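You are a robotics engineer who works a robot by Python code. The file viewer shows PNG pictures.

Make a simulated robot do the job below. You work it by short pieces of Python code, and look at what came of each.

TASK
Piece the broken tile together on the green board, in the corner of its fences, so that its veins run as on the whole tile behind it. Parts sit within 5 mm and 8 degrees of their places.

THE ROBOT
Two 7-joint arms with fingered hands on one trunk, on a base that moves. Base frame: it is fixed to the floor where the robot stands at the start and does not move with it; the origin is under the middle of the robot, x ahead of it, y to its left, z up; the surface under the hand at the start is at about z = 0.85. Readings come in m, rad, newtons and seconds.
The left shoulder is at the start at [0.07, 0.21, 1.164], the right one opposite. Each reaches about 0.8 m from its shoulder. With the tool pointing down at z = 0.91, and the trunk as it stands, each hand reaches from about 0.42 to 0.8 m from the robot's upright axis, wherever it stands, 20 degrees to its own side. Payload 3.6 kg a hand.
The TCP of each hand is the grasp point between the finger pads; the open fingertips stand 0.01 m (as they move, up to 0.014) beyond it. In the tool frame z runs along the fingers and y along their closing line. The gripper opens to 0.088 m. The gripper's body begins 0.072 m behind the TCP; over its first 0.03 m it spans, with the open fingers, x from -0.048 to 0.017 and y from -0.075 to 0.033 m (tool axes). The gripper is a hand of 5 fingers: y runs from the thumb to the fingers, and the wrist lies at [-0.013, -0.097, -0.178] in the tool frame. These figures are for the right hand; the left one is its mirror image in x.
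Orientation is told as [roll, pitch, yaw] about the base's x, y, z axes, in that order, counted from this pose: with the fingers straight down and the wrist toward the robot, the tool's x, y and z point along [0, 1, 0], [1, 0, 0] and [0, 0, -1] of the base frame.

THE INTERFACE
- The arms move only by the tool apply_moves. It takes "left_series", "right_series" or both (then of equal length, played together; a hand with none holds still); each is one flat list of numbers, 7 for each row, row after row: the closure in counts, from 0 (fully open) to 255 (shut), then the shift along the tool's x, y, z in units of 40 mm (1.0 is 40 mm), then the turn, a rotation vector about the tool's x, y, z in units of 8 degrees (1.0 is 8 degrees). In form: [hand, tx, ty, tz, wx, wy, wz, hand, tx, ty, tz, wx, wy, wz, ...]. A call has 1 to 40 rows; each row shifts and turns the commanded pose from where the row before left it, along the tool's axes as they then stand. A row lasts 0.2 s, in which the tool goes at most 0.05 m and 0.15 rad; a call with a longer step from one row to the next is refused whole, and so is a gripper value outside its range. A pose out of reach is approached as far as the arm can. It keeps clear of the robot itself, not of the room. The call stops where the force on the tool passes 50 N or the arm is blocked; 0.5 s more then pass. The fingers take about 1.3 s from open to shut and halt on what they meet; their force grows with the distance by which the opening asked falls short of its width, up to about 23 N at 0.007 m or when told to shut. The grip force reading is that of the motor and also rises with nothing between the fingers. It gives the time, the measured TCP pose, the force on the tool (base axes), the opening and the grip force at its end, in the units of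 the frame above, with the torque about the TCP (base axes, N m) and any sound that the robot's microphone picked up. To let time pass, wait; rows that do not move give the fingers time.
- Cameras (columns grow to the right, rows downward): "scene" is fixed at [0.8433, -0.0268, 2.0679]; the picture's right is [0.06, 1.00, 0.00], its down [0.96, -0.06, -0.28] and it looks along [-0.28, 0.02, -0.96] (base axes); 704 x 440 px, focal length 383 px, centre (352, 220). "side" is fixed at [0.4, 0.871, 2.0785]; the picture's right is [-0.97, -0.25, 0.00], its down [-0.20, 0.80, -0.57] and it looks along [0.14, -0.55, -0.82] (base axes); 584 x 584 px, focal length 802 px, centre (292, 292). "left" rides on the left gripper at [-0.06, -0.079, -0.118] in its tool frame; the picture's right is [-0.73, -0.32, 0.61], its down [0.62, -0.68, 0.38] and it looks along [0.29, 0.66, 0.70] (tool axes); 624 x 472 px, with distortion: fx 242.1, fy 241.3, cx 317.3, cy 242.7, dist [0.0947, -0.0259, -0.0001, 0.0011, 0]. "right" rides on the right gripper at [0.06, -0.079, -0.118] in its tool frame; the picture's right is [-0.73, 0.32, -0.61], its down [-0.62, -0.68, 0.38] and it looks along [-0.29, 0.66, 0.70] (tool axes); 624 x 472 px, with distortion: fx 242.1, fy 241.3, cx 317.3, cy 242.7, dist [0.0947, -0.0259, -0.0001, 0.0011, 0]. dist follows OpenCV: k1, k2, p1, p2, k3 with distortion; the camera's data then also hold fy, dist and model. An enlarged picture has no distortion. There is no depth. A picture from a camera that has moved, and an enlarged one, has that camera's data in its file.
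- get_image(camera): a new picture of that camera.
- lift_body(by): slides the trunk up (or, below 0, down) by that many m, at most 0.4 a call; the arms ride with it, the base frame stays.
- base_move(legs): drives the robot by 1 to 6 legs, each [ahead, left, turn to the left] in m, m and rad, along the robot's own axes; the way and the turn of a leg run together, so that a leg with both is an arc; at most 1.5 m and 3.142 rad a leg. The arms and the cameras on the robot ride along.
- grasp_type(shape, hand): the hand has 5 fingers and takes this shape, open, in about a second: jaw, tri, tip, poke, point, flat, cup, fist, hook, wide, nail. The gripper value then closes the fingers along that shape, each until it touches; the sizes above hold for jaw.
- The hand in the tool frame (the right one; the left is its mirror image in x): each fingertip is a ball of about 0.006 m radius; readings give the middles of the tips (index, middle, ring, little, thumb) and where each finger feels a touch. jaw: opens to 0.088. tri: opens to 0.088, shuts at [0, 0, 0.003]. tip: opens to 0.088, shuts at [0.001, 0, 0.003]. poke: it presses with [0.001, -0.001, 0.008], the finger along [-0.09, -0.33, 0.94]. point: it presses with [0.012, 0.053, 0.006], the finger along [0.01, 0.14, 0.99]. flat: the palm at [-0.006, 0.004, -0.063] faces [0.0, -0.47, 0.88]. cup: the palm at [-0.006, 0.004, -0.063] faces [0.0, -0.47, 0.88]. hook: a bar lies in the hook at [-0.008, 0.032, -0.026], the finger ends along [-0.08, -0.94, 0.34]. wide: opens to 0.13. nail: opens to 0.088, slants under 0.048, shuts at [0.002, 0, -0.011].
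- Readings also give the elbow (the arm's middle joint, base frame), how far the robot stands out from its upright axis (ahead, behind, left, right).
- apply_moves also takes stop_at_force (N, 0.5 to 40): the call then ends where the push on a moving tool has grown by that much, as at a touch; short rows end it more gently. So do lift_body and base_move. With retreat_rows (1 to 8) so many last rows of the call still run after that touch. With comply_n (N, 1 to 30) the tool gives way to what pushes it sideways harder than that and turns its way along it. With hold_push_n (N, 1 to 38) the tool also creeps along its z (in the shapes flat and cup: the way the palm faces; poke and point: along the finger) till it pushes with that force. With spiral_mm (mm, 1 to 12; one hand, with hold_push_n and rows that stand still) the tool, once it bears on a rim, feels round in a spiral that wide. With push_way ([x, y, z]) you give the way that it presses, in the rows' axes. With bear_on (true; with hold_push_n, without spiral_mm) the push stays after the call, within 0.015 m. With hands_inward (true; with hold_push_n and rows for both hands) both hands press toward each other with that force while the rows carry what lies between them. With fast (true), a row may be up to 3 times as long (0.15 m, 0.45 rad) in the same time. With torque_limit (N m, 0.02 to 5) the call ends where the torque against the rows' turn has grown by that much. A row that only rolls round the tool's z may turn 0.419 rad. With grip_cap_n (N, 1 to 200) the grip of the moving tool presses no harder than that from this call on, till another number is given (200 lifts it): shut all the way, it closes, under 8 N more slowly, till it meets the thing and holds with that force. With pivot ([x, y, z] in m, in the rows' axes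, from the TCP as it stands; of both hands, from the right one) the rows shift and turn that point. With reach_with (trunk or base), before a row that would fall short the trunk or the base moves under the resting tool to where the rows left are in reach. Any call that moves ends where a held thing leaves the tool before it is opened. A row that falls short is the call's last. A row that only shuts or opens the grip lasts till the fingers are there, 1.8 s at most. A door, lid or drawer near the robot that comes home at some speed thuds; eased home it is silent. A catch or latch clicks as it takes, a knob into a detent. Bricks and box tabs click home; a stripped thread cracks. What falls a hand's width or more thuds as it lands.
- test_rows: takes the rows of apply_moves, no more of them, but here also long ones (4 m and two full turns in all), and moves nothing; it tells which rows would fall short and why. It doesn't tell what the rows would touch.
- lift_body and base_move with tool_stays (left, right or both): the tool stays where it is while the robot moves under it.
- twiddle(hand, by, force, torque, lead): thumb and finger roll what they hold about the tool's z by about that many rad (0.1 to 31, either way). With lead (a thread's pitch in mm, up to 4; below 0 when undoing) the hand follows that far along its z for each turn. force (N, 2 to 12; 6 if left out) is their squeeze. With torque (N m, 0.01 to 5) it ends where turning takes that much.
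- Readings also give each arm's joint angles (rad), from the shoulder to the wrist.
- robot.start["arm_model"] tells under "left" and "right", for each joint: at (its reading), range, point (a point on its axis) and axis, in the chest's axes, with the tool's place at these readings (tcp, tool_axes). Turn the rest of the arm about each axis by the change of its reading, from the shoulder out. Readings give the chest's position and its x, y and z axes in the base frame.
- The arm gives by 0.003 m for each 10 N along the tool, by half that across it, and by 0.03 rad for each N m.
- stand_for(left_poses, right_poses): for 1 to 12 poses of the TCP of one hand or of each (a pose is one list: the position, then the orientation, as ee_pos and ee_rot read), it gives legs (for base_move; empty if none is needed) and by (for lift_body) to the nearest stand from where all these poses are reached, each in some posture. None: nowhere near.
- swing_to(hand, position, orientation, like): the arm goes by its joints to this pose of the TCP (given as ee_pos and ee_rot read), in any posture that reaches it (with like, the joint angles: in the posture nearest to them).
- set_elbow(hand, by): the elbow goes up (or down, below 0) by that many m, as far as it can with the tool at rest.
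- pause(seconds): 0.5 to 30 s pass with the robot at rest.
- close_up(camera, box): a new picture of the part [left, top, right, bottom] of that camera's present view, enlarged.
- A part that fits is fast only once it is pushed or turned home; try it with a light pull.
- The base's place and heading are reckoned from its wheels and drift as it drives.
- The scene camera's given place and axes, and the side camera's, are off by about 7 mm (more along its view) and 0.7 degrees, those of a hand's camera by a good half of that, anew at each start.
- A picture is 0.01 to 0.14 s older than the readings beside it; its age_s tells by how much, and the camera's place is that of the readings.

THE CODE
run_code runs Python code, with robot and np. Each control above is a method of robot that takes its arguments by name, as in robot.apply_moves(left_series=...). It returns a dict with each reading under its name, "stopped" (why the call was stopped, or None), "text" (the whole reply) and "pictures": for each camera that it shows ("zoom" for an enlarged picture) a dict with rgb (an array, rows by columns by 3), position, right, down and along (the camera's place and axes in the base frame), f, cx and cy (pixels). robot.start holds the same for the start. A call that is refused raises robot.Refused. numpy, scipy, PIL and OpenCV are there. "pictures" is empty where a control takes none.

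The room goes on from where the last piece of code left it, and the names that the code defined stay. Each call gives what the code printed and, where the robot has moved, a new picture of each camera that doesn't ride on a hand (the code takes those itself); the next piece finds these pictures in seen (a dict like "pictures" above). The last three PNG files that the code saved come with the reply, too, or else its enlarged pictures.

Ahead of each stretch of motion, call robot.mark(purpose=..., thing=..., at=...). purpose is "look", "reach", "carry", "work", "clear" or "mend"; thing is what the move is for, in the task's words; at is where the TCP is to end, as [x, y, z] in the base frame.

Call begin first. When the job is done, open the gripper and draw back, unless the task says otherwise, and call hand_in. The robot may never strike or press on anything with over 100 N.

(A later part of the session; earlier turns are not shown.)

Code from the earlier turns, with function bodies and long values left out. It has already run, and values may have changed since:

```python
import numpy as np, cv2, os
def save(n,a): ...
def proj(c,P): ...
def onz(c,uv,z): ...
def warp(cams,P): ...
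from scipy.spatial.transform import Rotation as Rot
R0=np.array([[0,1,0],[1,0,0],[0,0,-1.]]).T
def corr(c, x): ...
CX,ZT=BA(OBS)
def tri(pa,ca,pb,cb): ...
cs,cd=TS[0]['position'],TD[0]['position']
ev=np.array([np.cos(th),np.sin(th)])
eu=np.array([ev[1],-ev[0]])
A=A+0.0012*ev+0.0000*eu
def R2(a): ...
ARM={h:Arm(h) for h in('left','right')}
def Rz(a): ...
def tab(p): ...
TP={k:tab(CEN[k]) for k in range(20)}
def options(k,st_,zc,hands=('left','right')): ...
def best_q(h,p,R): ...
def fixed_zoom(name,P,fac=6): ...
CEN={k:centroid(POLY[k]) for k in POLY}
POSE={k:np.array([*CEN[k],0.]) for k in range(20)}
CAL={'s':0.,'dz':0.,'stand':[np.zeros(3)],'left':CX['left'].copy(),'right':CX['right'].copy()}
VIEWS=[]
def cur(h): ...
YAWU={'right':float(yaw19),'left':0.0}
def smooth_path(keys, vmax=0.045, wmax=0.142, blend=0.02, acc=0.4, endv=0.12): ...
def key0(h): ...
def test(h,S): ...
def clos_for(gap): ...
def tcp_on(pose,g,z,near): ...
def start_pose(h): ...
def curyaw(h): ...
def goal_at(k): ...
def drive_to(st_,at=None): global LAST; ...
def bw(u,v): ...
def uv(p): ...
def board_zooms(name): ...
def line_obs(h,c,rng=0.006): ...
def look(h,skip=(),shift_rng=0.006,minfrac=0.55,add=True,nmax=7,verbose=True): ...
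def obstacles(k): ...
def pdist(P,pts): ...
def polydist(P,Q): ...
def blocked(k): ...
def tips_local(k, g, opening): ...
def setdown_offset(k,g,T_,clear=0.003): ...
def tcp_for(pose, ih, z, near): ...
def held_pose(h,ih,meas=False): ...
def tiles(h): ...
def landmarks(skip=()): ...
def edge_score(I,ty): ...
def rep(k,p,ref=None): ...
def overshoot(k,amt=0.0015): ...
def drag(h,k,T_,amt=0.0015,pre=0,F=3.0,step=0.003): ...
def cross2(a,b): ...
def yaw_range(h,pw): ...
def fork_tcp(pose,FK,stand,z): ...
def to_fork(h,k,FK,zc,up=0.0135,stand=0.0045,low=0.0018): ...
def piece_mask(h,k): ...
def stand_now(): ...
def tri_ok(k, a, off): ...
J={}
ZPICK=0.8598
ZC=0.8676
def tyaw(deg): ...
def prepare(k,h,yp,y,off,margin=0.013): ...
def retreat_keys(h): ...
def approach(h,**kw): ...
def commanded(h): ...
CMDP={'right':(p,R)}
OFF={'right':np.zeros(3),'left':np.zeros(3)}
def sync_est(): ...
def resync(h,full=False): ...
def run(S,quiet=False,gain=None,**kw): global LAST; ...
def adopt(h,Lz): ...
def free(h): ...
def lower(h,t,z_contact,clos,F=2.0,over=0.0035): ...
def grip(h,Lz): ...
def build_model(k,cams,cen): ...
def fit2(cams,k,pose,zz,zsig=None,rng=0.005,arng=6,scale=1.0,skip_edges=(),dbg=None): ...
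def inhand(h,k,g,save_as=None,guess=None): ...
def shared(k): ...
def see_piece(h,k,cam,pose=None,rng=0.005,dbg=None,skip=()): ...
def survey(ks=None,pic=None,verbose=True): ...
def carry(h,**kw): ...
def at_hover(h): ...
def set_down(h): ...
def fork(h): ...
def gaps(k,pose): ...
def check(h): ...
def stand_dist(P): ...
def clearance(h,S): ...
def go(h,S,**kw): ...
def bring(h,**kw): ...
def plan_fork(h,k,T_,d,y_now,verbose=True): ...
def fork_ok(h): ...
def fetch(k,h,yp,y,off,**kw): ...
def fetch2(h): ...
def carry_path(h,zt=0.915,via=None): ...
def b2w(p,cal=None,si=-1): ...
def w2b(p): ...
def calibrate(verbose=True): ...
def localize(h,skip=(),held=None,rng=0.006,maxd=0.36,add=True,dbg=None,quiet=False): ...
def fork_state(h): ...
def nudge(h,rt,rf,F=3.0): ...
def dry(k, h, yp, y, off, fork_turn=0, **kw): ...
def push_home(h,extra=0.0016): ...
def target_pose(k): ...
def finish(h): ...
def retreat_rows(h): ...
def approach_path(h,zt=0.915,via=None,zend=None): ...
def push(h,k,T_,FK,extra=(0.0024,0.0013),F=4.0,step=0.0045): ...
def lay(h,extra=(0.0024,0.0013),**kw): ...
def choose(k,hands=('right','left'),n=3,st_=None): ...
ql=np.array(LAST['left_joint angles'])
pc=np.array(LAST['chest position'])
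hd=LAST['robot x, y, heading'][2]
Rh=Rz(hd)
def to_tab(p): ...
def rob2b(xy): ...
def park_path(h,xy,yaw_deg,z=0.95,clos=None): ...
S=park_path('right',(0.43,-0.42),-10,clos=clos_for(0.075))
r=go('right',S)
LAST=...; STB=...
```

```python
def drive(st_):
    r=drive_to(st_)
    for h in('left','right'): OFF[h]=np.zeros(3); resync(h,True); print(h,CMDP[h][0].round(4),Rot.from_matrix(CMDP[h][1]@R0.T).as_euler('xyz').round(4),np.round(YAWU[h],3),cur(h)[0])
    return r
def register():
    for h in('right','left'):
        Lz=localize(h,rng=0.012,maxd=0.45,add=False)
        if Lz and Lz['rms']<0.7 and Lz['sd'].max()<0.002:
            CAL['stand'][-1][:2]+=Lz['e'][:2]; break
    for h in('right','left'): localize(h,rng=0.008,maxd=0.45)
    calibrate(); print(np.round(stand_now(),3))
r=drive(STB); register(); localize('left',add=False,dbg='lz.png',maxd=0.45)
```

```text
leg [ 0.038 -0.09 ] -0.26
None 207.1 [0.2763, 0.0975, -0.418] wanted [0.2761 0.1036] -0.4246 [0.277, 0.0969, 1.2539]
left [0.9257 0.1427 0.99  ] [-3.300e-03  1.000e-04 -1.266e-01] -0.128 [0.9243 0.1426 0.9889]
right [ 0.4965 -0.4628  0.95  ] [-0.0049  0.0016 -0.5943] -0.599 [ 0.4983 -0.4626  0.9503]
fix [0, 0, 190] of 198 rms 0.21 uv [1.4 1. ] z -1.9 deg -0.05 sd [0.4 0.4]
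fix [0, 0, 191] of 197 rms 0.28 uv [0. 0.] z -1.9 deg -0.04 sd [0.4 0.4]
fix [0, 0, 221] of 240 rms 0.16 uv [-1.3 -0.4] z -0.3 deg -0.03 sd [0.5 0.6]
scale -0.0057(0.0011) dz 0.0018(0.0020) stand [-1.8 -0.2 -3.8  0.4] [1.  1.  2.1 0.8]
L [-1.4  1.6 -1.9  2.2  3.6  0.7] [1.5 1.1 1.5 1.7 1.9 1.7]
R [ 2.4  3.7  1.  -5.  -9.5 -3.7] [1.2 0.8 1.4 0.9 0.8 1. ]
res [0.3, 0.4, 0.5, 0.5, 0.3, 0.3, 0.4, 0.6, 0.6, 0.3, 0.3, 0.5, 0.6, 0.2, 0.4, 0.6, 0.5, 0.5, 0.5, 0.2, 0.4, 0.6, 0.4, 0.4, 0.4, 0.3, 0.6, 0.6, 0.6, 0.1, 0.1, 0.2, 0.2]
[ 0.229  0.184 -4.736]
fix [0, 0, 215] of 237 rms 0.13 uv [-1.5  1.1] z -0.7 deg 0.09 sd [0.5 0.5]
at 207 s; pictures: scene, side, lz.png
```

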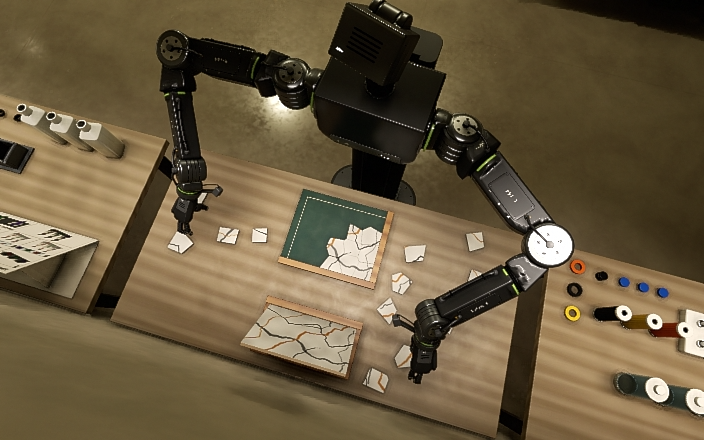

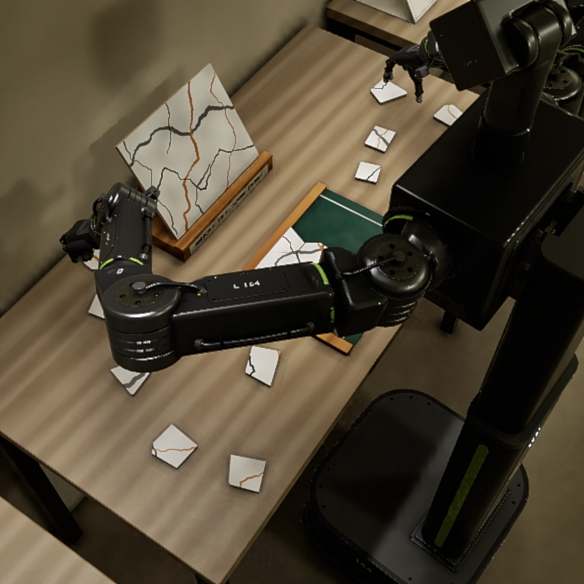

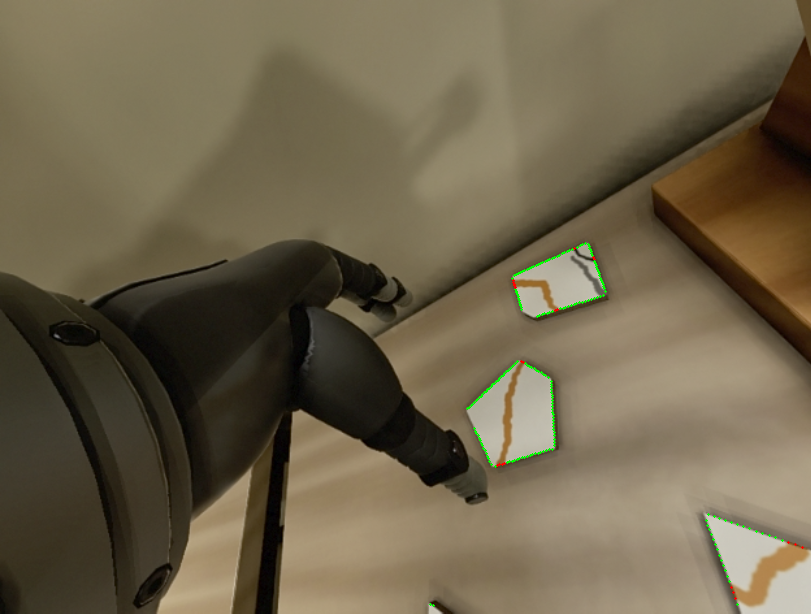

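```python
choose(1); choose(0)
def approach_down(h):
    j=J[h]; t=tcp_on(POSE[j['k']],j['gp'],ZPICK+0.016,j['ypick']); k0=np.array(key0(h)); b=np.array([*t,j['open']]); m=b.copy(); m[2]=k0[2]*0.4+b[2]*0.6
    robot.mark(purpose='reach',thing='shard %d of the broken tile'%j['k'],at=[float(b[0]),float(b[1]),ZPICK])
    return go(h,smooth_path([k0,m,b],vmax=0.03,blend=0.03))
prepare(1,'left',12,-168,0); r=approach_down('left')
if r: print(r['left_fingertips']); fetch2('left'); print(LAST['left_fingertips'])
```

```text
1 9.2 ('left', 12, -168, 0, 24, True, (12, 0, 12.0, 0.0126, 0.0588, 'far', 2))
   1 -21.5 ('left', 84, -96, 0, 1, True, (84, 0, 16.6, 0.0116, 0.0658, 10, 8))
   0 32.1 ('left', -7, -84, 0, 37, True, (96, 0, 2.7, 0.0247, 0.0494, 9, 13))
shard 1 width 58.8 clearance at pick 46 mm
left n 7 t 208.9  cmd [0.9311 0.1489 0.8758] err [-1.3  0.  -0.9] rot 0.006 F [-0.2, 0.6, 0.3] gap 0.0732 grip 0.1
[[-0.0079, 0.0426, 0.0036], [0.0077, 0.0433, 0.0033], [0.0212, -0.0063, -0.0461], [0.03, -0.0065, -0.0518], [-0.0001, -0.0436, 0.0029]]
11 du -0.5 dv -0.9 deg -0.0 moved 0.0 scene (np.float64(1.0), 36, 0.05)
16 du -0.1 dv 1.2 deg -1.1 moved 0.0 scene (np.float64(1.0), 64, 0.07)
5 du 0.6 dv -0.2 deg -0.5 moved 0.0 scene (np.float64(1.0), 67, 0.07)
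9 du 0.0 dv -1.6 deg 0.0 moved 0.0 scene (np.float64(1.0), 74, 0.07)
fix [0, 0, 157] of 172 rms 0.18 uv [0.8 1.3] z -1.2 deg 0.09 sd [0.2 0.3]
shard to pick ('du -0.0 dv -0.0 deg 0.0', (np.float64(0.67), 52, 0.08))
left n 9 t 211.1 stopped in row 8 (left hand): the force on the tool changed by as much cmd [0.9327 0.1488 0.8601] err [-0.5  0.8  0.3] rot 0.004 F [0.9, 1.2, 1.2] gap 0.0732 grip 0.1
left n 1 t 212.5  cmd [0.9327 0.1488 0.8601] err [-0.7  0.8  0.3] rot 0.004 F [0.1, 0.3, -1.2] gap 0.054 grip 7.9
[[-0.008, 0.0284, 0.0025], [0.0068, 0.0258, 0.0029], None, None, [-0.0009, -0.0315, 0.0023]]
in hand: off mm [-2.  -1.6] deg 0.0 top z -1.7 (np.float64(0.54), 43, 0.1)
[[-0.007, 0.0322, 0.0035], [0.007, 0.0308, 0.0024], [0.0209, -0.0058, -0.0482], [0.031, -0.007, -0.0523], [-0.0003, -0.0364, 0.0022]]
at 213 s; pictures: scene, side, b.png, ih.png
```

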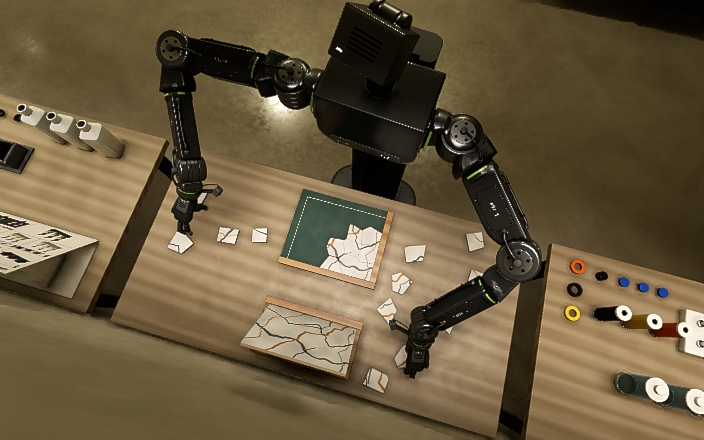

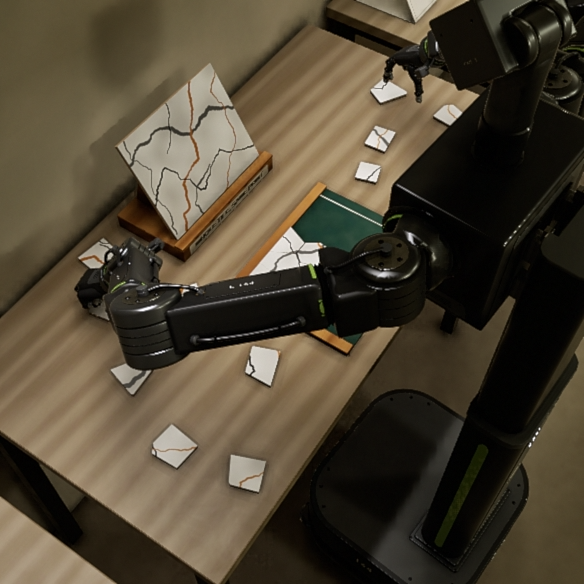

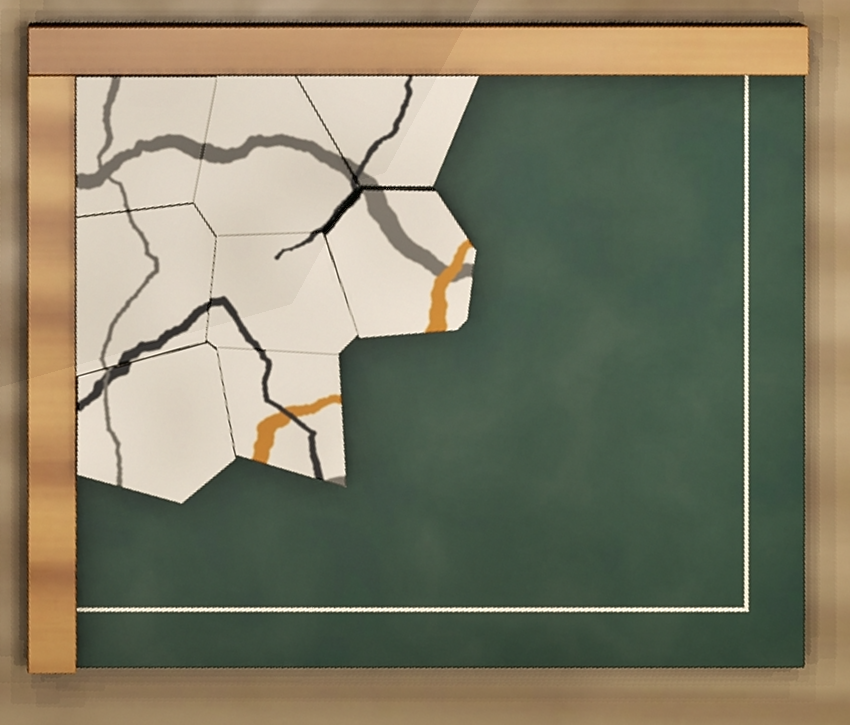

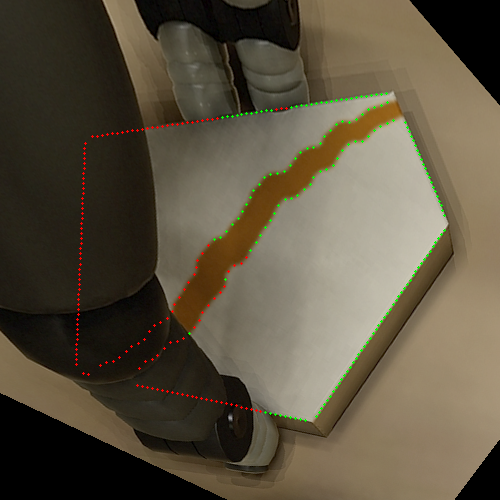

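```python
import io,contextlib
def quiet(f,*a,**k):
    with contextlib.redirect_stdout(io.StringIO()): return f(*a,**k)
def carry_path(h,zt=0.915,via=None,via1=None):
    j=J[h]; k=j['k']
    if 'T' not in j: j['T']=target_pose(k); j['off']=setdown_offset(k,j['g'],j['T']); j['SD']=j['T']+[*j['off'],0]; print('target',rep(k,j['T']),'offset uv',(uv(A+j['off'])*1000).round(1))
    t=tcp_for(j['SD'],j['ih'][0],ZC+0.016,j['yplace']); free(h); k0=key0(h); a=np.array([*k0[:2],max(k0[2],ZPICK+0.028),k0[3],255]); b=np.array([*t,255]); keys=[k0,a] if a[2]>k0[2]+0.002 else [k0]; bl=[0.012][:len(keys)-1]
    if via1 is None:
        for s_ in(0.15,0.85):
            m=a+(b-a)*s_; m[2]=zt; m[3]=a[3]+(b[3]-a[3])*(0.12 if s_<0.5 else 0.93)
            if via is not None: m[:2]+=via
            keys.append(m); bl.append(0.05)
    else:
        # via1: (X,Y in the table's axes, share of the turn done there)
        c=np.array([*w2b([*(via1[0]*ev-via1[1]*eu),ZT])[:2],zt,a[3]+(b[3]-a[3])*via1[2],255]); m1=a+(c-a)*0.25; m1[2]=zt; m2=c+(b-c)*0.8; m2[2]=zt; m2[3]=c[3]+(b[3]-c[3])*0.9
        keys+=[m1,c,m2]; bl+=[0.04,0.1,0.04]
    keys+=[[*t[:2],ZC+0.03,t[3],255],b]; bl.append(0.012)
    return smooth_path(keys,blend=bl)
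for v in[None,(0.66,0.40,0.4),(0.64,0.40,0.45),(0.62,0.38,0.5)]:
    S=carry_path('left',via1=v); print(v,len(S),clearance('left',S).round(3),test('left',S))
j=J['left']; plan_fork('left',1,j['T'],-j['off'],j['yplace']);
```

```text
target du -1.4 dv -0.1 deg -0.0 offset uv [18.6 19.6]
None 26 0.005 every row is in reach
(0.66, 0.4, 0.4) 26 0.067 every row is in reach
(0.64, 0.4, 0.45) 26 0.076 every row is in reach
(0.62, 0.38, 0.5) 26 0.07 every row is in reach
fork thumb on 2 fingers on 8 turn 124 gap 35.9 weights 0.85 0.40 tq -0.0 clr 15.4 margin 49 cost 5.1
at 213 s; pictures: scene, side
```

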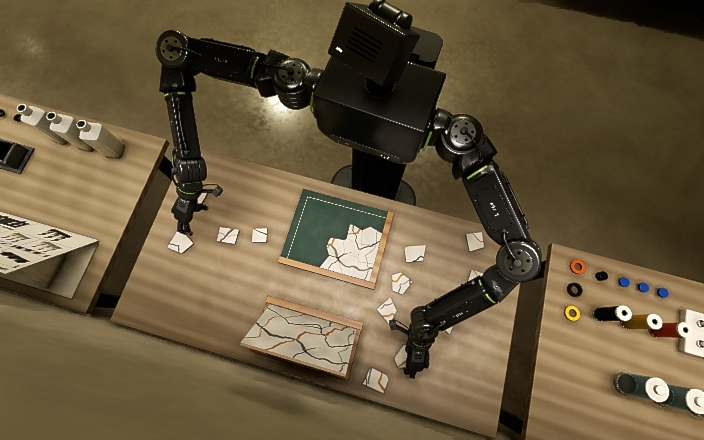

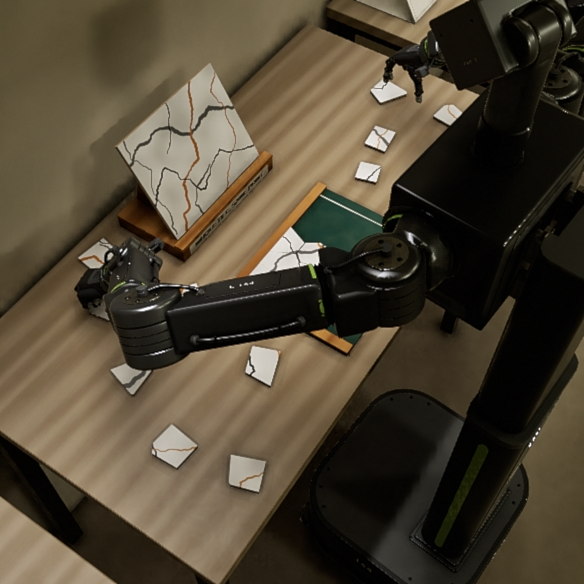

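```python
def bring(h,**kw):
    Lz=carry(h,**kw)
    if Lz is None or Lz['sd'].max()>0.001 or np.linalg.norm(Lz['e'][:2])>0.006: print('check the fix'); return None
    if h=='left' and sum(v['h']=='left' for v in VIEWS)<12:
        calibrate(); at_hover(h); VIEWS.pop()
    return set_down(h) and fork(h)
lay('left',via1=(0.65,0.40,0.42))
```

```text
left n 26 t 218.3  cmd [ 0.5882 -0.1245  0.8836] err [-0.3  1.3  0.7] rot 0.005 F [0.2, 0.0, -1.2] gap 0.0539 grip 8.3
[1.346, 0.033, -1.901, 1.257, 2.135, -1.262, -1.799]
in hand: off mm [-2.2 -2.5] deg 1.2 top z -2.3 (np.float64(0.61), 46, 0.09)
slip since pick [-0.2 -1. ] 1.1
fix [131, 60, 230] of 473 rms 0.18 uv [-1.1 -0.3] z 0.7 deg 0.21 sd [0.1 0.1]
scale -0.0061(0.0010) dz 0.0019(0.0020) stand [-1.5 -0.3 -4.1  0.4] [0.6 0.6 1.7 0.7]
L [-2.2  2.3 -1.8  2.   4.3  0.3] [1.3 0.9 1.4 1.5 1.5 1.4]
R [ 2.4  3.7  1.  -4.8 -9.6 -4. ] [1.2 0.8 1.4 0.9 0.7 0.9]
res [0.4, 0.3, 0.5, 0.5, 0.3, 0.4, 0.4, 0.7, 0.6, 0.3, 0.3, 0.5, 0.6, 0.2, 0.4, 0.6, 0.5, 0.5, 0.5, 0.2, 0.4, 0.6, 0.4, 0.4, 0.4, 0.3, 0.6, 0.6, 0.6, 0.1, 0.2, 0.3, 0.2, 0.6, 0.5]
in hand: off mm [-2.4 -1.7] deg 1.2 top z -2.3 (np.float64(0.61), 46, 0.09)
slip since pick [-0.2  0.8] 0.0
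fix [131, 60, 229] of 474 rms 0.18 uv [-2.4  0.5] z 0.4 deg 0.25 sd [0.1 0.1]
left n 10 t 220.6 stopped in row 9 (left hand): the force on the tool changed by as much cmd [ 0.5871 -0.1264  0.8691] err [-1.6 -1.5  0.2] rot 0.003 F [0.4, 0.1, 0.1] gap 0.0521 grip 8.0
in hand: off mm [-2.5 -1. ] deg -0.2 top z -2.2 (np.float64(0.61), 47, 0.07)
fix [124, 60, 187] of 399 rms 0.16 uv [1.5 0.7] z -1.0 deg 0.21 sd [0.1 0.1]
set down du 2.2 dv 0.6 deg -1.4
fork thumb on 2 fingers on 8 turn 125 gap 35.9 weights 0.82 0.44 tq 0.0 clr 15.4 margin 49 cost 5.2
left n 27 t 227.2  cmd [ 0.5602 -0.15    0.8706] err [-1.1 -0.3 -1.4] rot 0.004 F [-0.7, -0.3, -1.2] gap 0.0358 grip 0.0
touch None
fix [67, 9, 248] of 340 rms 0.24 uv [1.3 1.2] z -1.2 deg 0.14 sd [0.1 0.3]
height over touch 1.3 shard ('du -0.1 dv -0.1 deg 0.6', (np.float64(0.45), 40, 0.09))
left n 12 t 230.7 stopped in row 12 (left hand): the force on the tool changed by as muc cmd [ 0.5943 -0.1324  0.8704] err [-1.4 -0.7 -1.2] rot 0.003 F [-5.3, -1.4, 0.2] gap 0.0373 grip 0.0
touch [None, None, None, None, [0.0027, -0.0229, 0.0041]]
fix [76, 11, 179] of 276 rms 0.28 uv [ 0.7 -1. ] z -0.0 deg 0.28 sd [0.2 0.5]
home? du -0.3 dv 0.3 deg -1.3 | nominal du -1.6 dv 0.2 deg -1.3 (np.float64(0.27), 19, 0.12) {16: (-0.1, -0.1), 10: (-0.5, 0.6), 'far': (0.1, 1.2)}
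pads [3.8 6.2 4.  6. ]
at 231 s; pictures: scene, side, lz.png, ih.png
```

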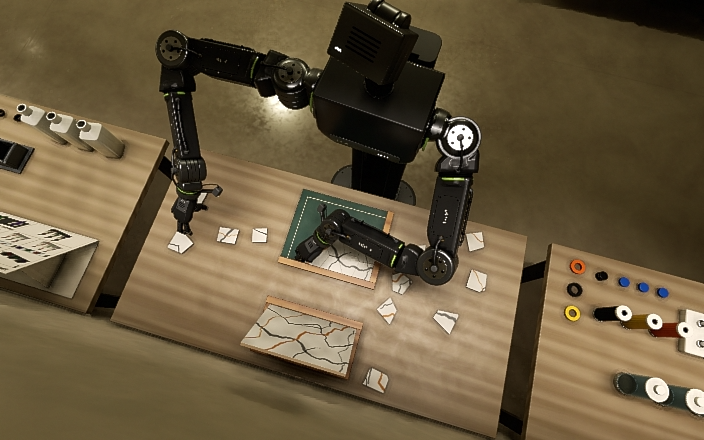

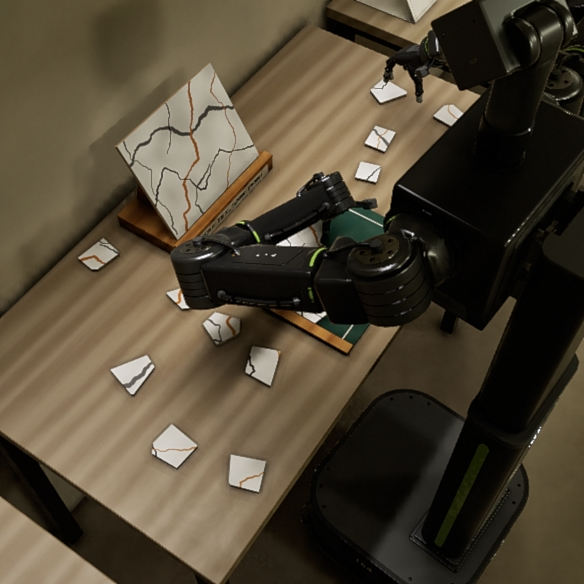

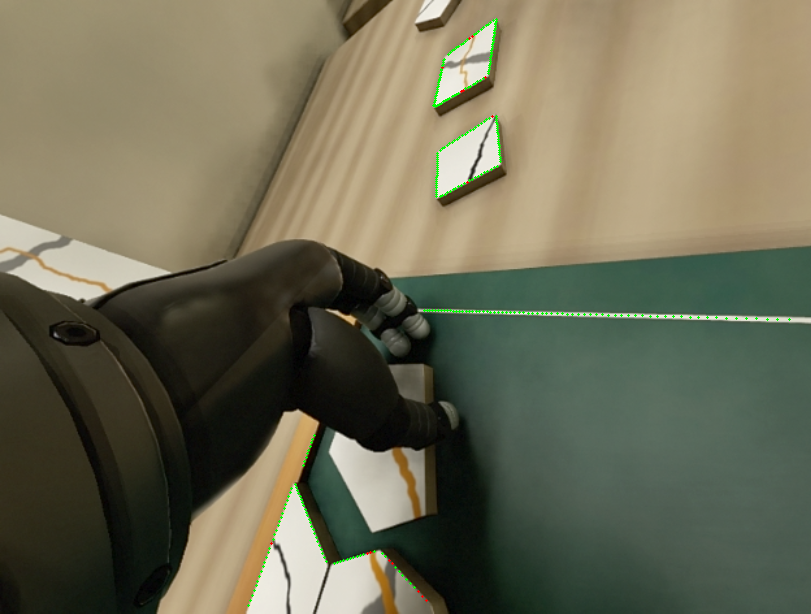

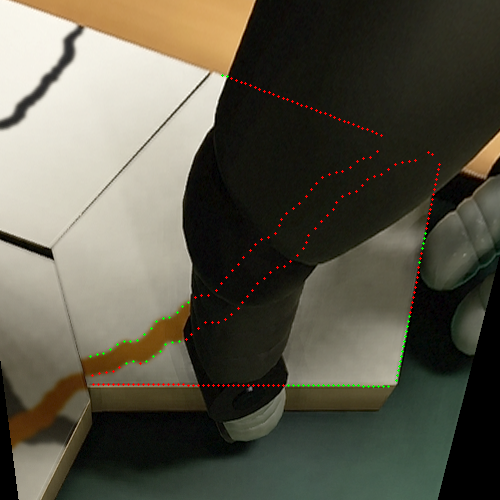

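```python
finish('left')
zs=corr(robot.close_up(camera='scene',box=[170,300,450,440])['pictures']['zoom'],CX['scene']); zd=corr(robot.close_up(camera='side',box=[20,0,330,310])['pictures']['zoom'],CX['side'])
Yg,Zg=np.meshgrid(np.arange(0.55,-0.15,-0.001),np.arange(1.15,0.8,-0.001)); ims=[]
for Xw in(1.0,):
    Pw=np.concatenate([Xw*ev-Yg[...,None]*eu,Zg[...,None]],-1)
    for z in(zs,zd):
        im=warp([z],Pw).astype(np.float32); ims.append(np.clip((im-30)*2.4,0,255).astype(np.uint8))
save('s1.png',cv2.resize(np.vstack(ims),None,fx=1.6,fy=1.6))
```

```text
at 231 s; pictures: s1.png
```

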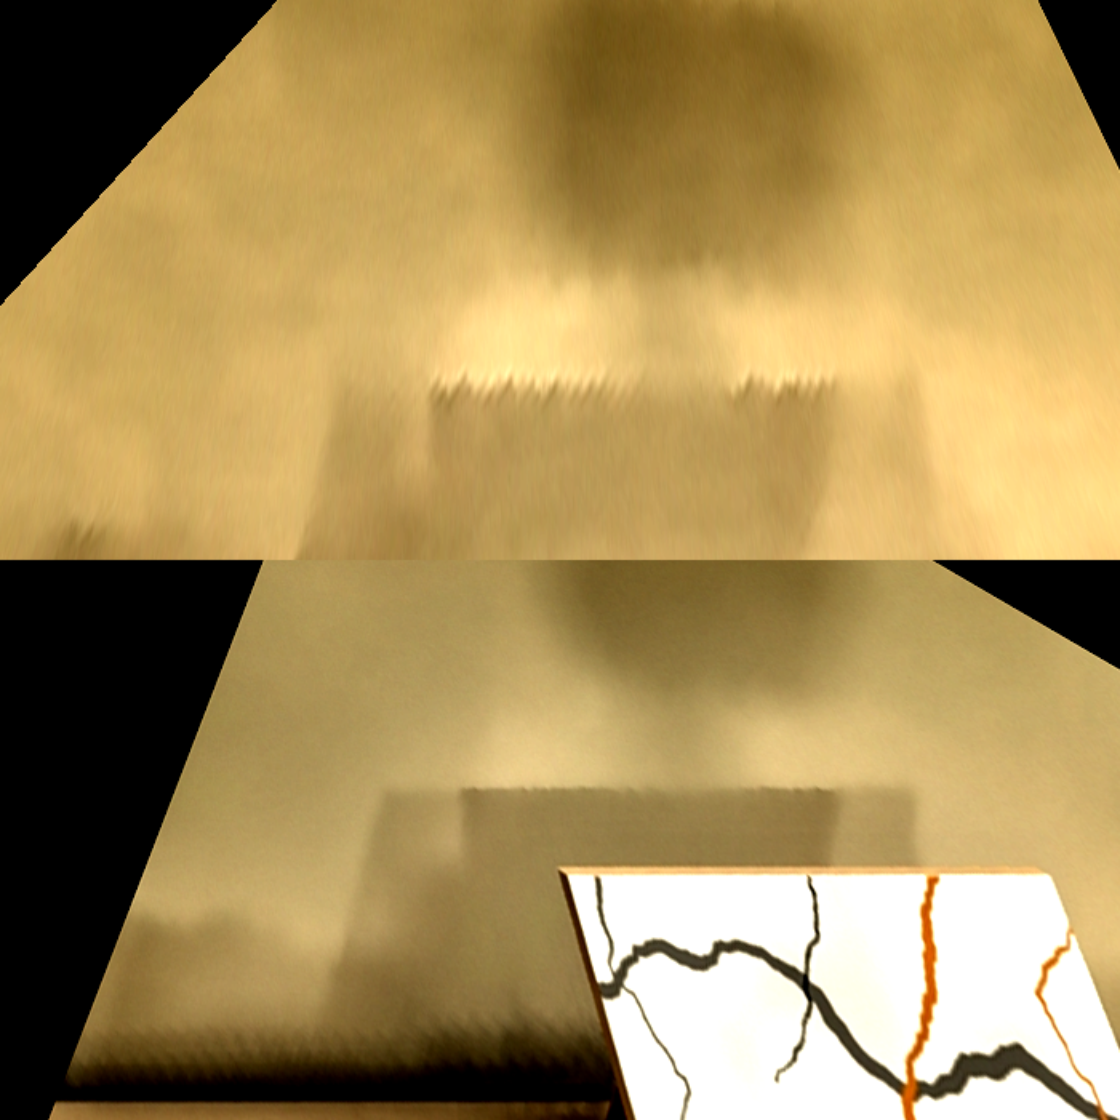

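```python
wp=lambda u,v: np.array([*(1.0*ev-(0.55-u/1600)*eu),1.15-v/1600])
for a,b in[((430,387),(462,790-560)),((835,385),(836,790-560))]: print(tab(tri(wp(*a),cs,wp(*b),cd)).round(4))
print('table far edge',tab(onz(zd,proj(zd,wp(300,1102-560)),0.8514)).round(3))
prepare(0,'left',-7,-84,0); t=tcp_on(POSE[0],J['left']['gp'],ZPICK,J['left']['ypick']); print(tab(b2w(t[:3])),J['left']['open'])
# outermost place of the fingers at this opening, from the side picture taken of the right hand: knuckles stand about 12 mm beyond the tips' middles
print('front of fingers at',tab(b2w(t[:3]))[0]+(J['left']['g'][2]+0.014)/2+0.006+0.014)
```

```text
[0.9783 0.2782 1.0323]
[0.9778 0.0517 1.0334]
table far edge [0.971 0.381 0.851]
shard 0 width 49.4 clearance at pick 118 mm
[0.91492204 0.37339102 0.86207384] 73.94091359268982
front of fingers at 0.9666146243316938
at 231 s; pictures: none, as the robot has not moved
```

```python
p,R=CMDP['right']; pw=b2w(p); Rw=Rz(CAL['stand'][-1][2])@R; z=fixed_zoom('scene',pw+Rw@[0,0.0,-0.03])
im=cv2.resize(np.clip(255*(z['rgb']/255.)**0.6,0,255).astype(np.uint8),None,fx=1.6,fy=1.6)
for y_,col in((0.05,(0,255,0)),(0.06,(255,0,0))):
    for x_ in(0.007,-0.007):
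        q=proj(z,pw+np.array([[x_,y_,0.01],[x_,y_,-0.07]])@Rw.T)*1.6; cv2.line(im,tuple(q[0].astype(int)),tuple(q[1].astype(int)),col,1)
for t_ in np.array(LAST['right_fingertips'])[[0,1,4]]: cv2.circle(im,tuple((proj(z,pw+Rw@t_)*1.6).astype(int)),4,(0,0,255),-1)
print(LAST['right_fingertips'],(pw-z['position'])@Rw/np.linalg.norm(pw-z['position'])); save('s1.png',im)
```

```text
[[0.0076, 0.0432, 0.0039], [-0.0066, 0.0426, 0.0035], [-0.022, -0.0058, -0.0468], [-0.0317, -0.0065, -0.0509], [0.0004, -0.0441, 0.0033]] [-0.44184934 -0.03219093  0.89651152]
at 231 s; pictures: s1.png
```

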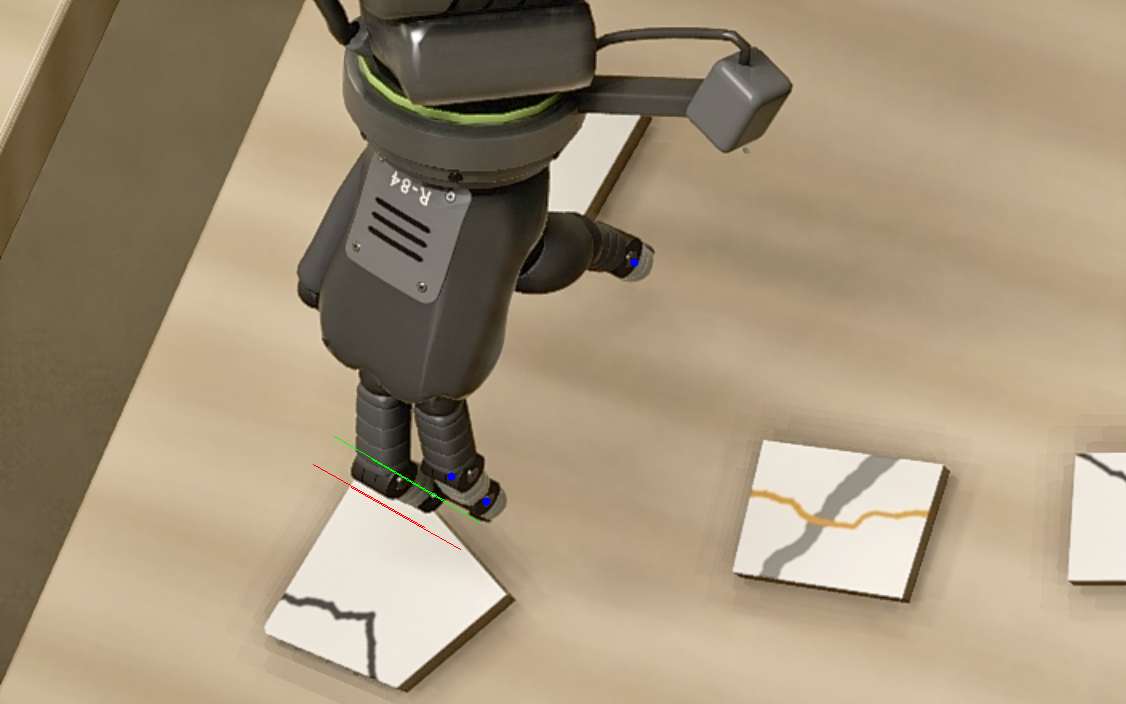

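```python
prepare(0,'left',-10,-87,0,margin=0.011); j=J['left']
t=np.array(tcp_on(POSE[0],j['gp'],ZPICK+0.017,j['ypick'])); t[:2]-=0.008*ev
pre=retreat_rows('left'); k0=pre[-1]; a=k0.copy(); a[2]=0.9
def tb(X,Y): return w2b([*(X*ev-Y*eu),ZT])[:2]
keys=[k0,a,[*tb(0.60,0.2),0.92,k0[3]+0.15,j['open']],[*tb(0.66,0.40),0.92,t[3],j['open']],[*tb(0.85,0.395),0.905,t[3],j['open']],[*t,j['open']]]
S=np.vstack([pre,smooth_path(keys,blend=[0.01,0.05,0.1,0.03],endv=0.08)])
print(len(S),clearance('left',S).round(3),clearance('left',np.array([[*tcp_on(POSE[0],j['gp'],ZPICK,j['ypick']),0]])).round(3),test('left',S))
for s_ in S[-8:]: print(tab(b2w(s_[:3])).round(3),clearance('left',[s_]).round(3))
```

```text
shard 0 width 49.4 clearance at pick 120 mm
19 0.029 0.021 every row is in reach
[0.689 0.384 0.919] 0.068
[0.731 0.396 0.916] 0.076
[0.775 0.397 0.913] 0.076
[0.819 0.396 0.909] 0.074
[0.857 0.391 0.902] 0.069
[0.883 0.382 0.891] 0.053
[0.9   0.376 0.883] 0.036
[0.907 0.373 0.879] 0.029
at 231 s; pictures: scene, side
```

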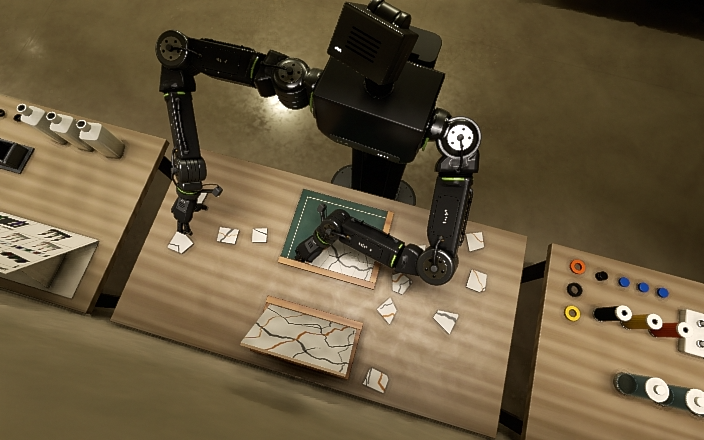

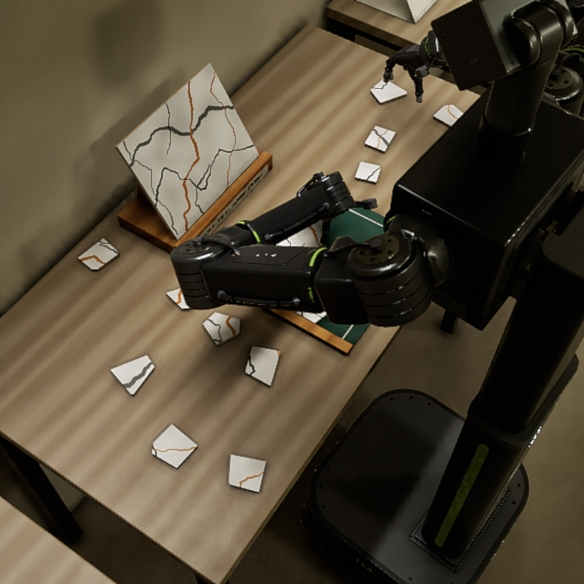

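```python
robot.mark(purpose='reach',thing='shard 0 of the broken tile',at=[float(v) for v in w2b([*CEN[0],ZT])])
r=go('left',S); J['left_fork']=None; print(r['left_joint angles'])
survey(pic='b.png'); localize('left',quiet=True); calibrate(False); j['Lz']=Lz=localize('left',add=False,dbg='lz.png'); print(tab(Lz['p']))
res=see_piece('left',0,Lz['cam']); print(rep(0,res[0],POSE[0]),res[2:])
z=fixed_zoom('scene',Lz['p']+[0,0,0.04],5); save('s1.png',np.clip(255*(z['rgb']/255.)**0.6,0,255).astype(np.uint8))
```

```text
clearance to stand 29 mm
left n 19 t 235.1  cmd [0.9835 0.0528 0.8768] err [-1.3 -0.7 -0.4] rot 0.004 F [0.0, 0.1, 0.1] gap 0.0615 grip 0.1
[1.283, 0.649, -1.744, 1.115, 1.079, -0.597, 0.691]
19 du 0.2 dv 0.3 deg -0.0 moved 0.0 scene (np.float64(1.0), 104, 0.08)
17 du -0.6 dv -0.2 deg 0.0 moved 0.0 scene (np.float64(1.0), 15, 0.07)
12 du 0.1 dv -0.0 deg 0.0 moved 0.0 scene (np.float64(1.0), 48, 0.06)
10 du -1.3 dv 0.1 deg -0.1 moved 0.4 scene (np.float64(1.0), 40, 0.06)
11 du -0.6 dv -0.9 deg -0.0 moved 0.1 scene (np.float64(1.0), 36, 0.05)
16 du -0.2 dv 1.2 deg -0.9 moved 0.1 scene (np.float64(1.0), 64, 0.07)
5 du 0.6 dv -0.2 deg -0.5 moved 0.0 scene (np.float64(1.0), 67, 0.07)
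9 du -0.0 dv -1.6 deg -0.0 moved 0.1 scene (np.float64(1.0), 74, 0.07)
1 du -1.0 dv 1.0 deg -1.2 moved 1.0 scene (np.float64(1.0), 70, 0.12)
fix [0, 0, 49] of 56 rms 0.34 uv [0.4 1.3] z -1.7 deg 0.08 sd [0.2 0.7]
[0.90567572 0.37305246 0.87734174]
du 0.1 dv -0.0 deg -0.0 (np.float64(0.59), 68, 0.06)
at 235 s; pictures: scene, side, b.png, lz.png, s1.png
```

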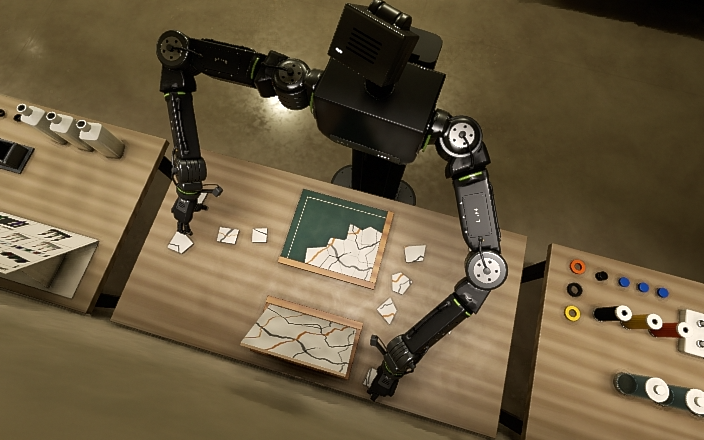

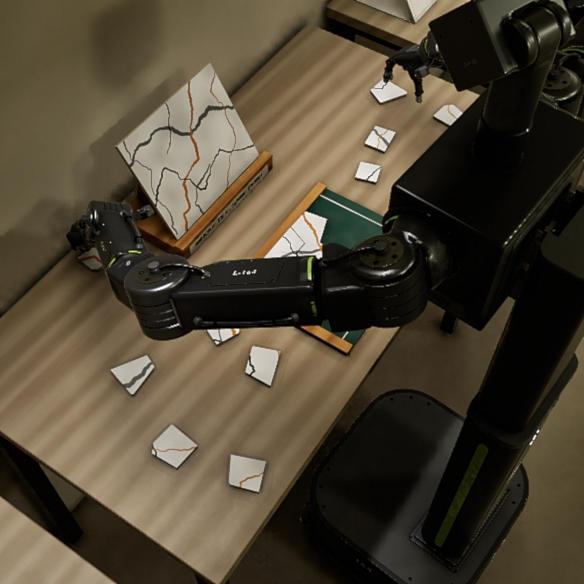

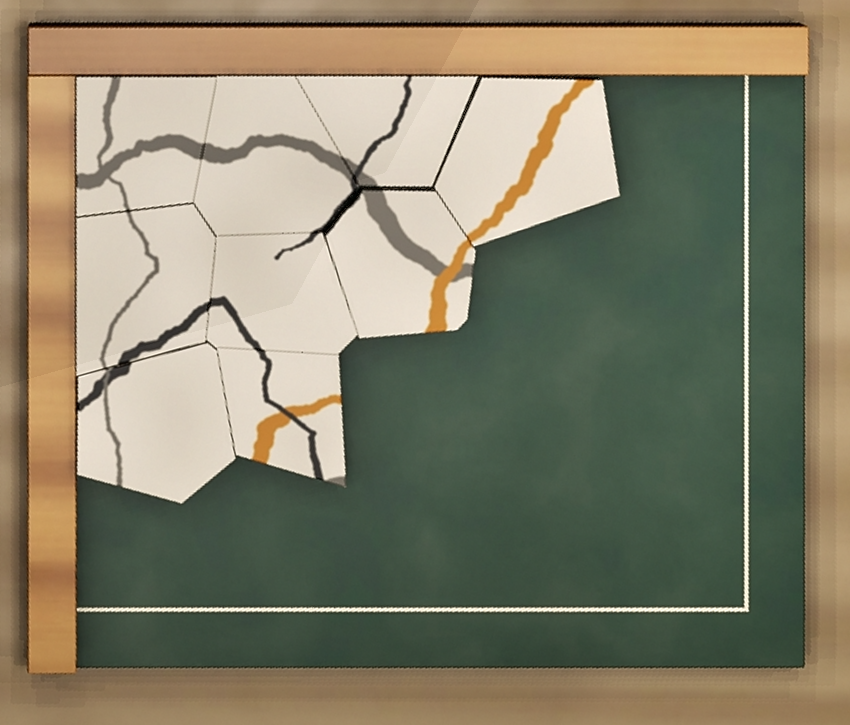

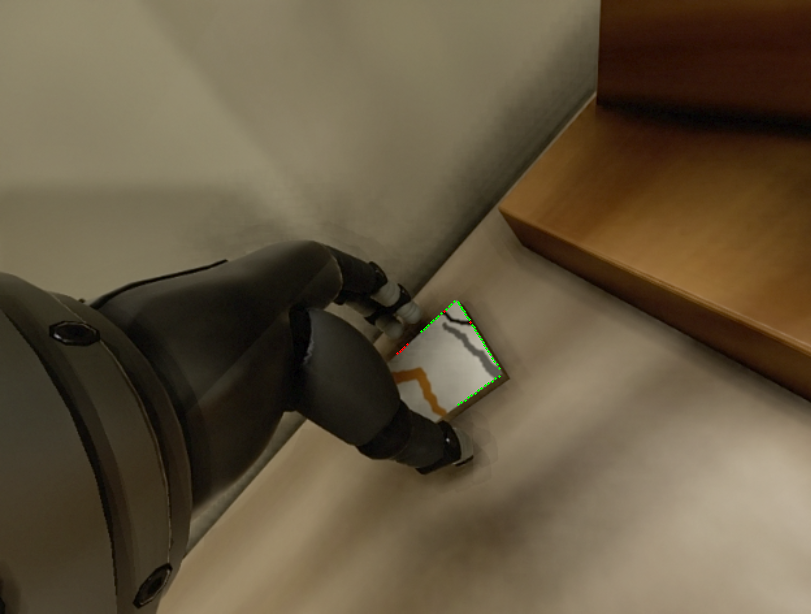

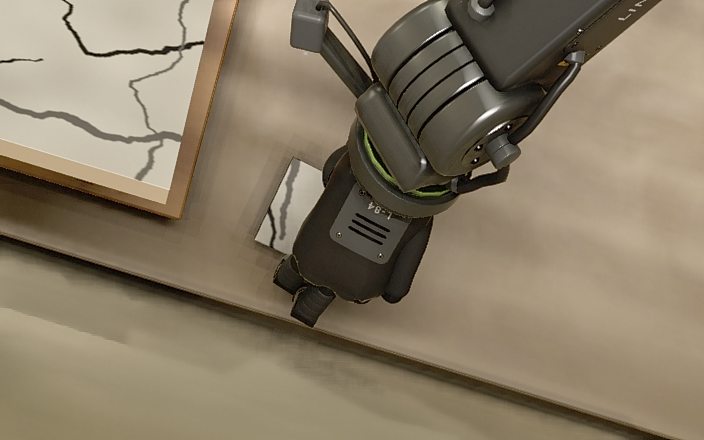

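```python
d=np.array([np.cos(j['g'][1]),np.sin(j['g'][1])]); j['gp']=(j['g'][0]-0.0008*d,j['g'][1])
grip('left',Lz)
```

```text
left n 10 t 237.5 stopped in row 9 (left hand): the force on the tool changed by as much cmd [0.9912 0.051  0.8608] err [ 0.2 -1.3 -1.4] rot 0.0 F [-0.1, 0.3, -0.5] gap 0.0613 grip 0.0
left n 1 t 239.2  cmd [0.9912 0.051  0.8608] err [ 0.4  1.3 -0.5] rot 0.002 F [0.8, -0.6, 0.8] gap 0.0441 grip 8.0
[[-0.0076, 0.0238, 0.0028], [0.0068, 0.024, 0.0039], None, None, [-0.0003, -0.0258, 0.0029]]
in hand: off mm [-0.5 -1.2] deg -0.0 top z -1.8 (np.float64(0.53), 55, 0.09)
at 239 s; pictures: scene, side, ih.png
```

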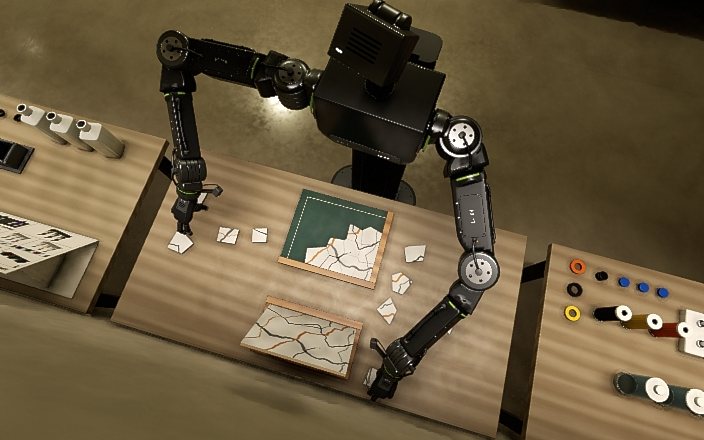

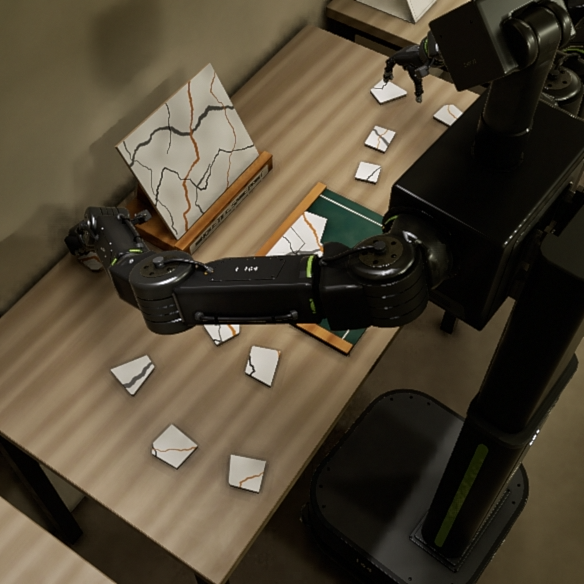

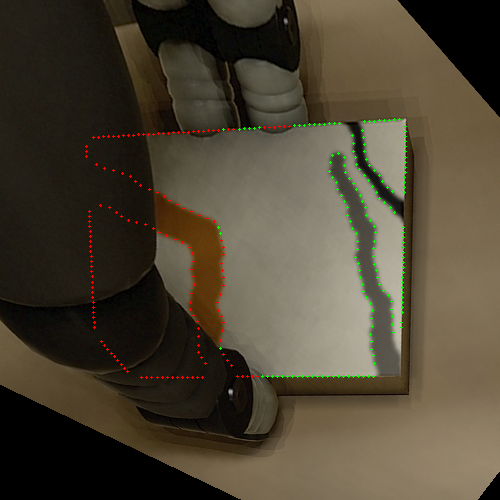

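```python
free('left'); k0=key0('left'); j=J['left']; X0,Y0=tab(b2w(k0[:3]))[:2]
keys=[k0,[*tb(X0-0.002,Y0+0.001),ZPICK+0.02,k0[3],255],[*tb(0.85,0.395),0.91,k0[3],255],[*tb(0.66,0.39),0.92,tyaw(-45),255]]
S=smooth_path(keys,blend=[0.01,0.04]); robot.mark(purpose='carry',thing='shard 0 of the broken tile',at=goal_at(0))
r=go('left',S)
if r and not r['stopped']:
    STC=(0.14,0.11,-5); drive(STC); 
    keep=POSE[0]; POSE[0]=np.array([3.,3,0]); register(); POSE[0]=keep
    j['yplace']=tyaw(-87); inhand('left',0,j['g'])
```

```text
clearance to stand 23 mm
left n 9 t 241.5  cmd [0.7544 0.1502 0.92  ] err [-2.5  0.1  1.2] rot 0.005 F [0.7, 0.3, -1.1] gap 0.0436 grip 8.3
leg [-0.086 -0.082] -0.004
None 243.2 [0.1581, 0.0577, -0.426] wanted [0.1641 0.0579] -0.4224 [0.16, 0.0573, 1.2522]
left [0.6378 0.1089 0.9206] [-0.0016  0.0016 -1.1192] -1.125 [0.6374 0.11   0.9211]
right [ 0.3798 -0.5026  0.95  ] [-0.005   0.0014 -0.5966] -0.604 [ 0.3785 -0.5032  0.9506]
fix [0, 0, 297] of 306 rms 0.21 uv [0.3 0. ] z -2.3 deg 0.01 sd [0.4 0.3]
fix [0, 0, 296] of 306 rms 0.22 uv [0. 0.] z -2.3 deg 0.01 sd [0.4 0.3]
fix [56, 52, 370] of 540 rms 0.24 uv [-1.4  1. ] z -0.2 deg 0.08 sd [0.2 0.2]
scale -0.0058(0.0009) dz 0.0018(0.0020) stand [-0.2  0.2 -4.5 -0.1] [0.9 0.8 1.8 0.7]
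L [-2.   2.1 -1.7  2.5  4.4  0.5] [1.3 0.9 1.4 1.3 1.3 1.2]
R [ 2.4  3.7  1.  -5.  -9.5 -3.8] [1.2 0.8 1.4 0.8 0.7 0.8]
res [0.4, 0.4, 0.5, 0.5, 0.3, 0.4, 0.4, 0.6, 0.6, 0.3, 0.3, 0.5, 0.6, 0.2, 0.4, 0.6, 0.5, 0.5, 0.5, 0.2, 0.4, 0.6, 0.4, 0.4, 0.4, 0.3, 0.6, 0.6, 0.6, 0.1, 0.2, 0.2, 0.1, 0.7, 0.5, 0.5, 0.6, 0.2, 0.2]
[ 0.133  0.11  -5.238]
in hand: off mm [-0.7 -1. ] deg -0.8 top z -1.6 (np.float64(0.5), 38, 0.09)
at 243 s; pictures: scene, side, 1544_zoom.png, 1545_zoom.png, 1546_zoom.png
```

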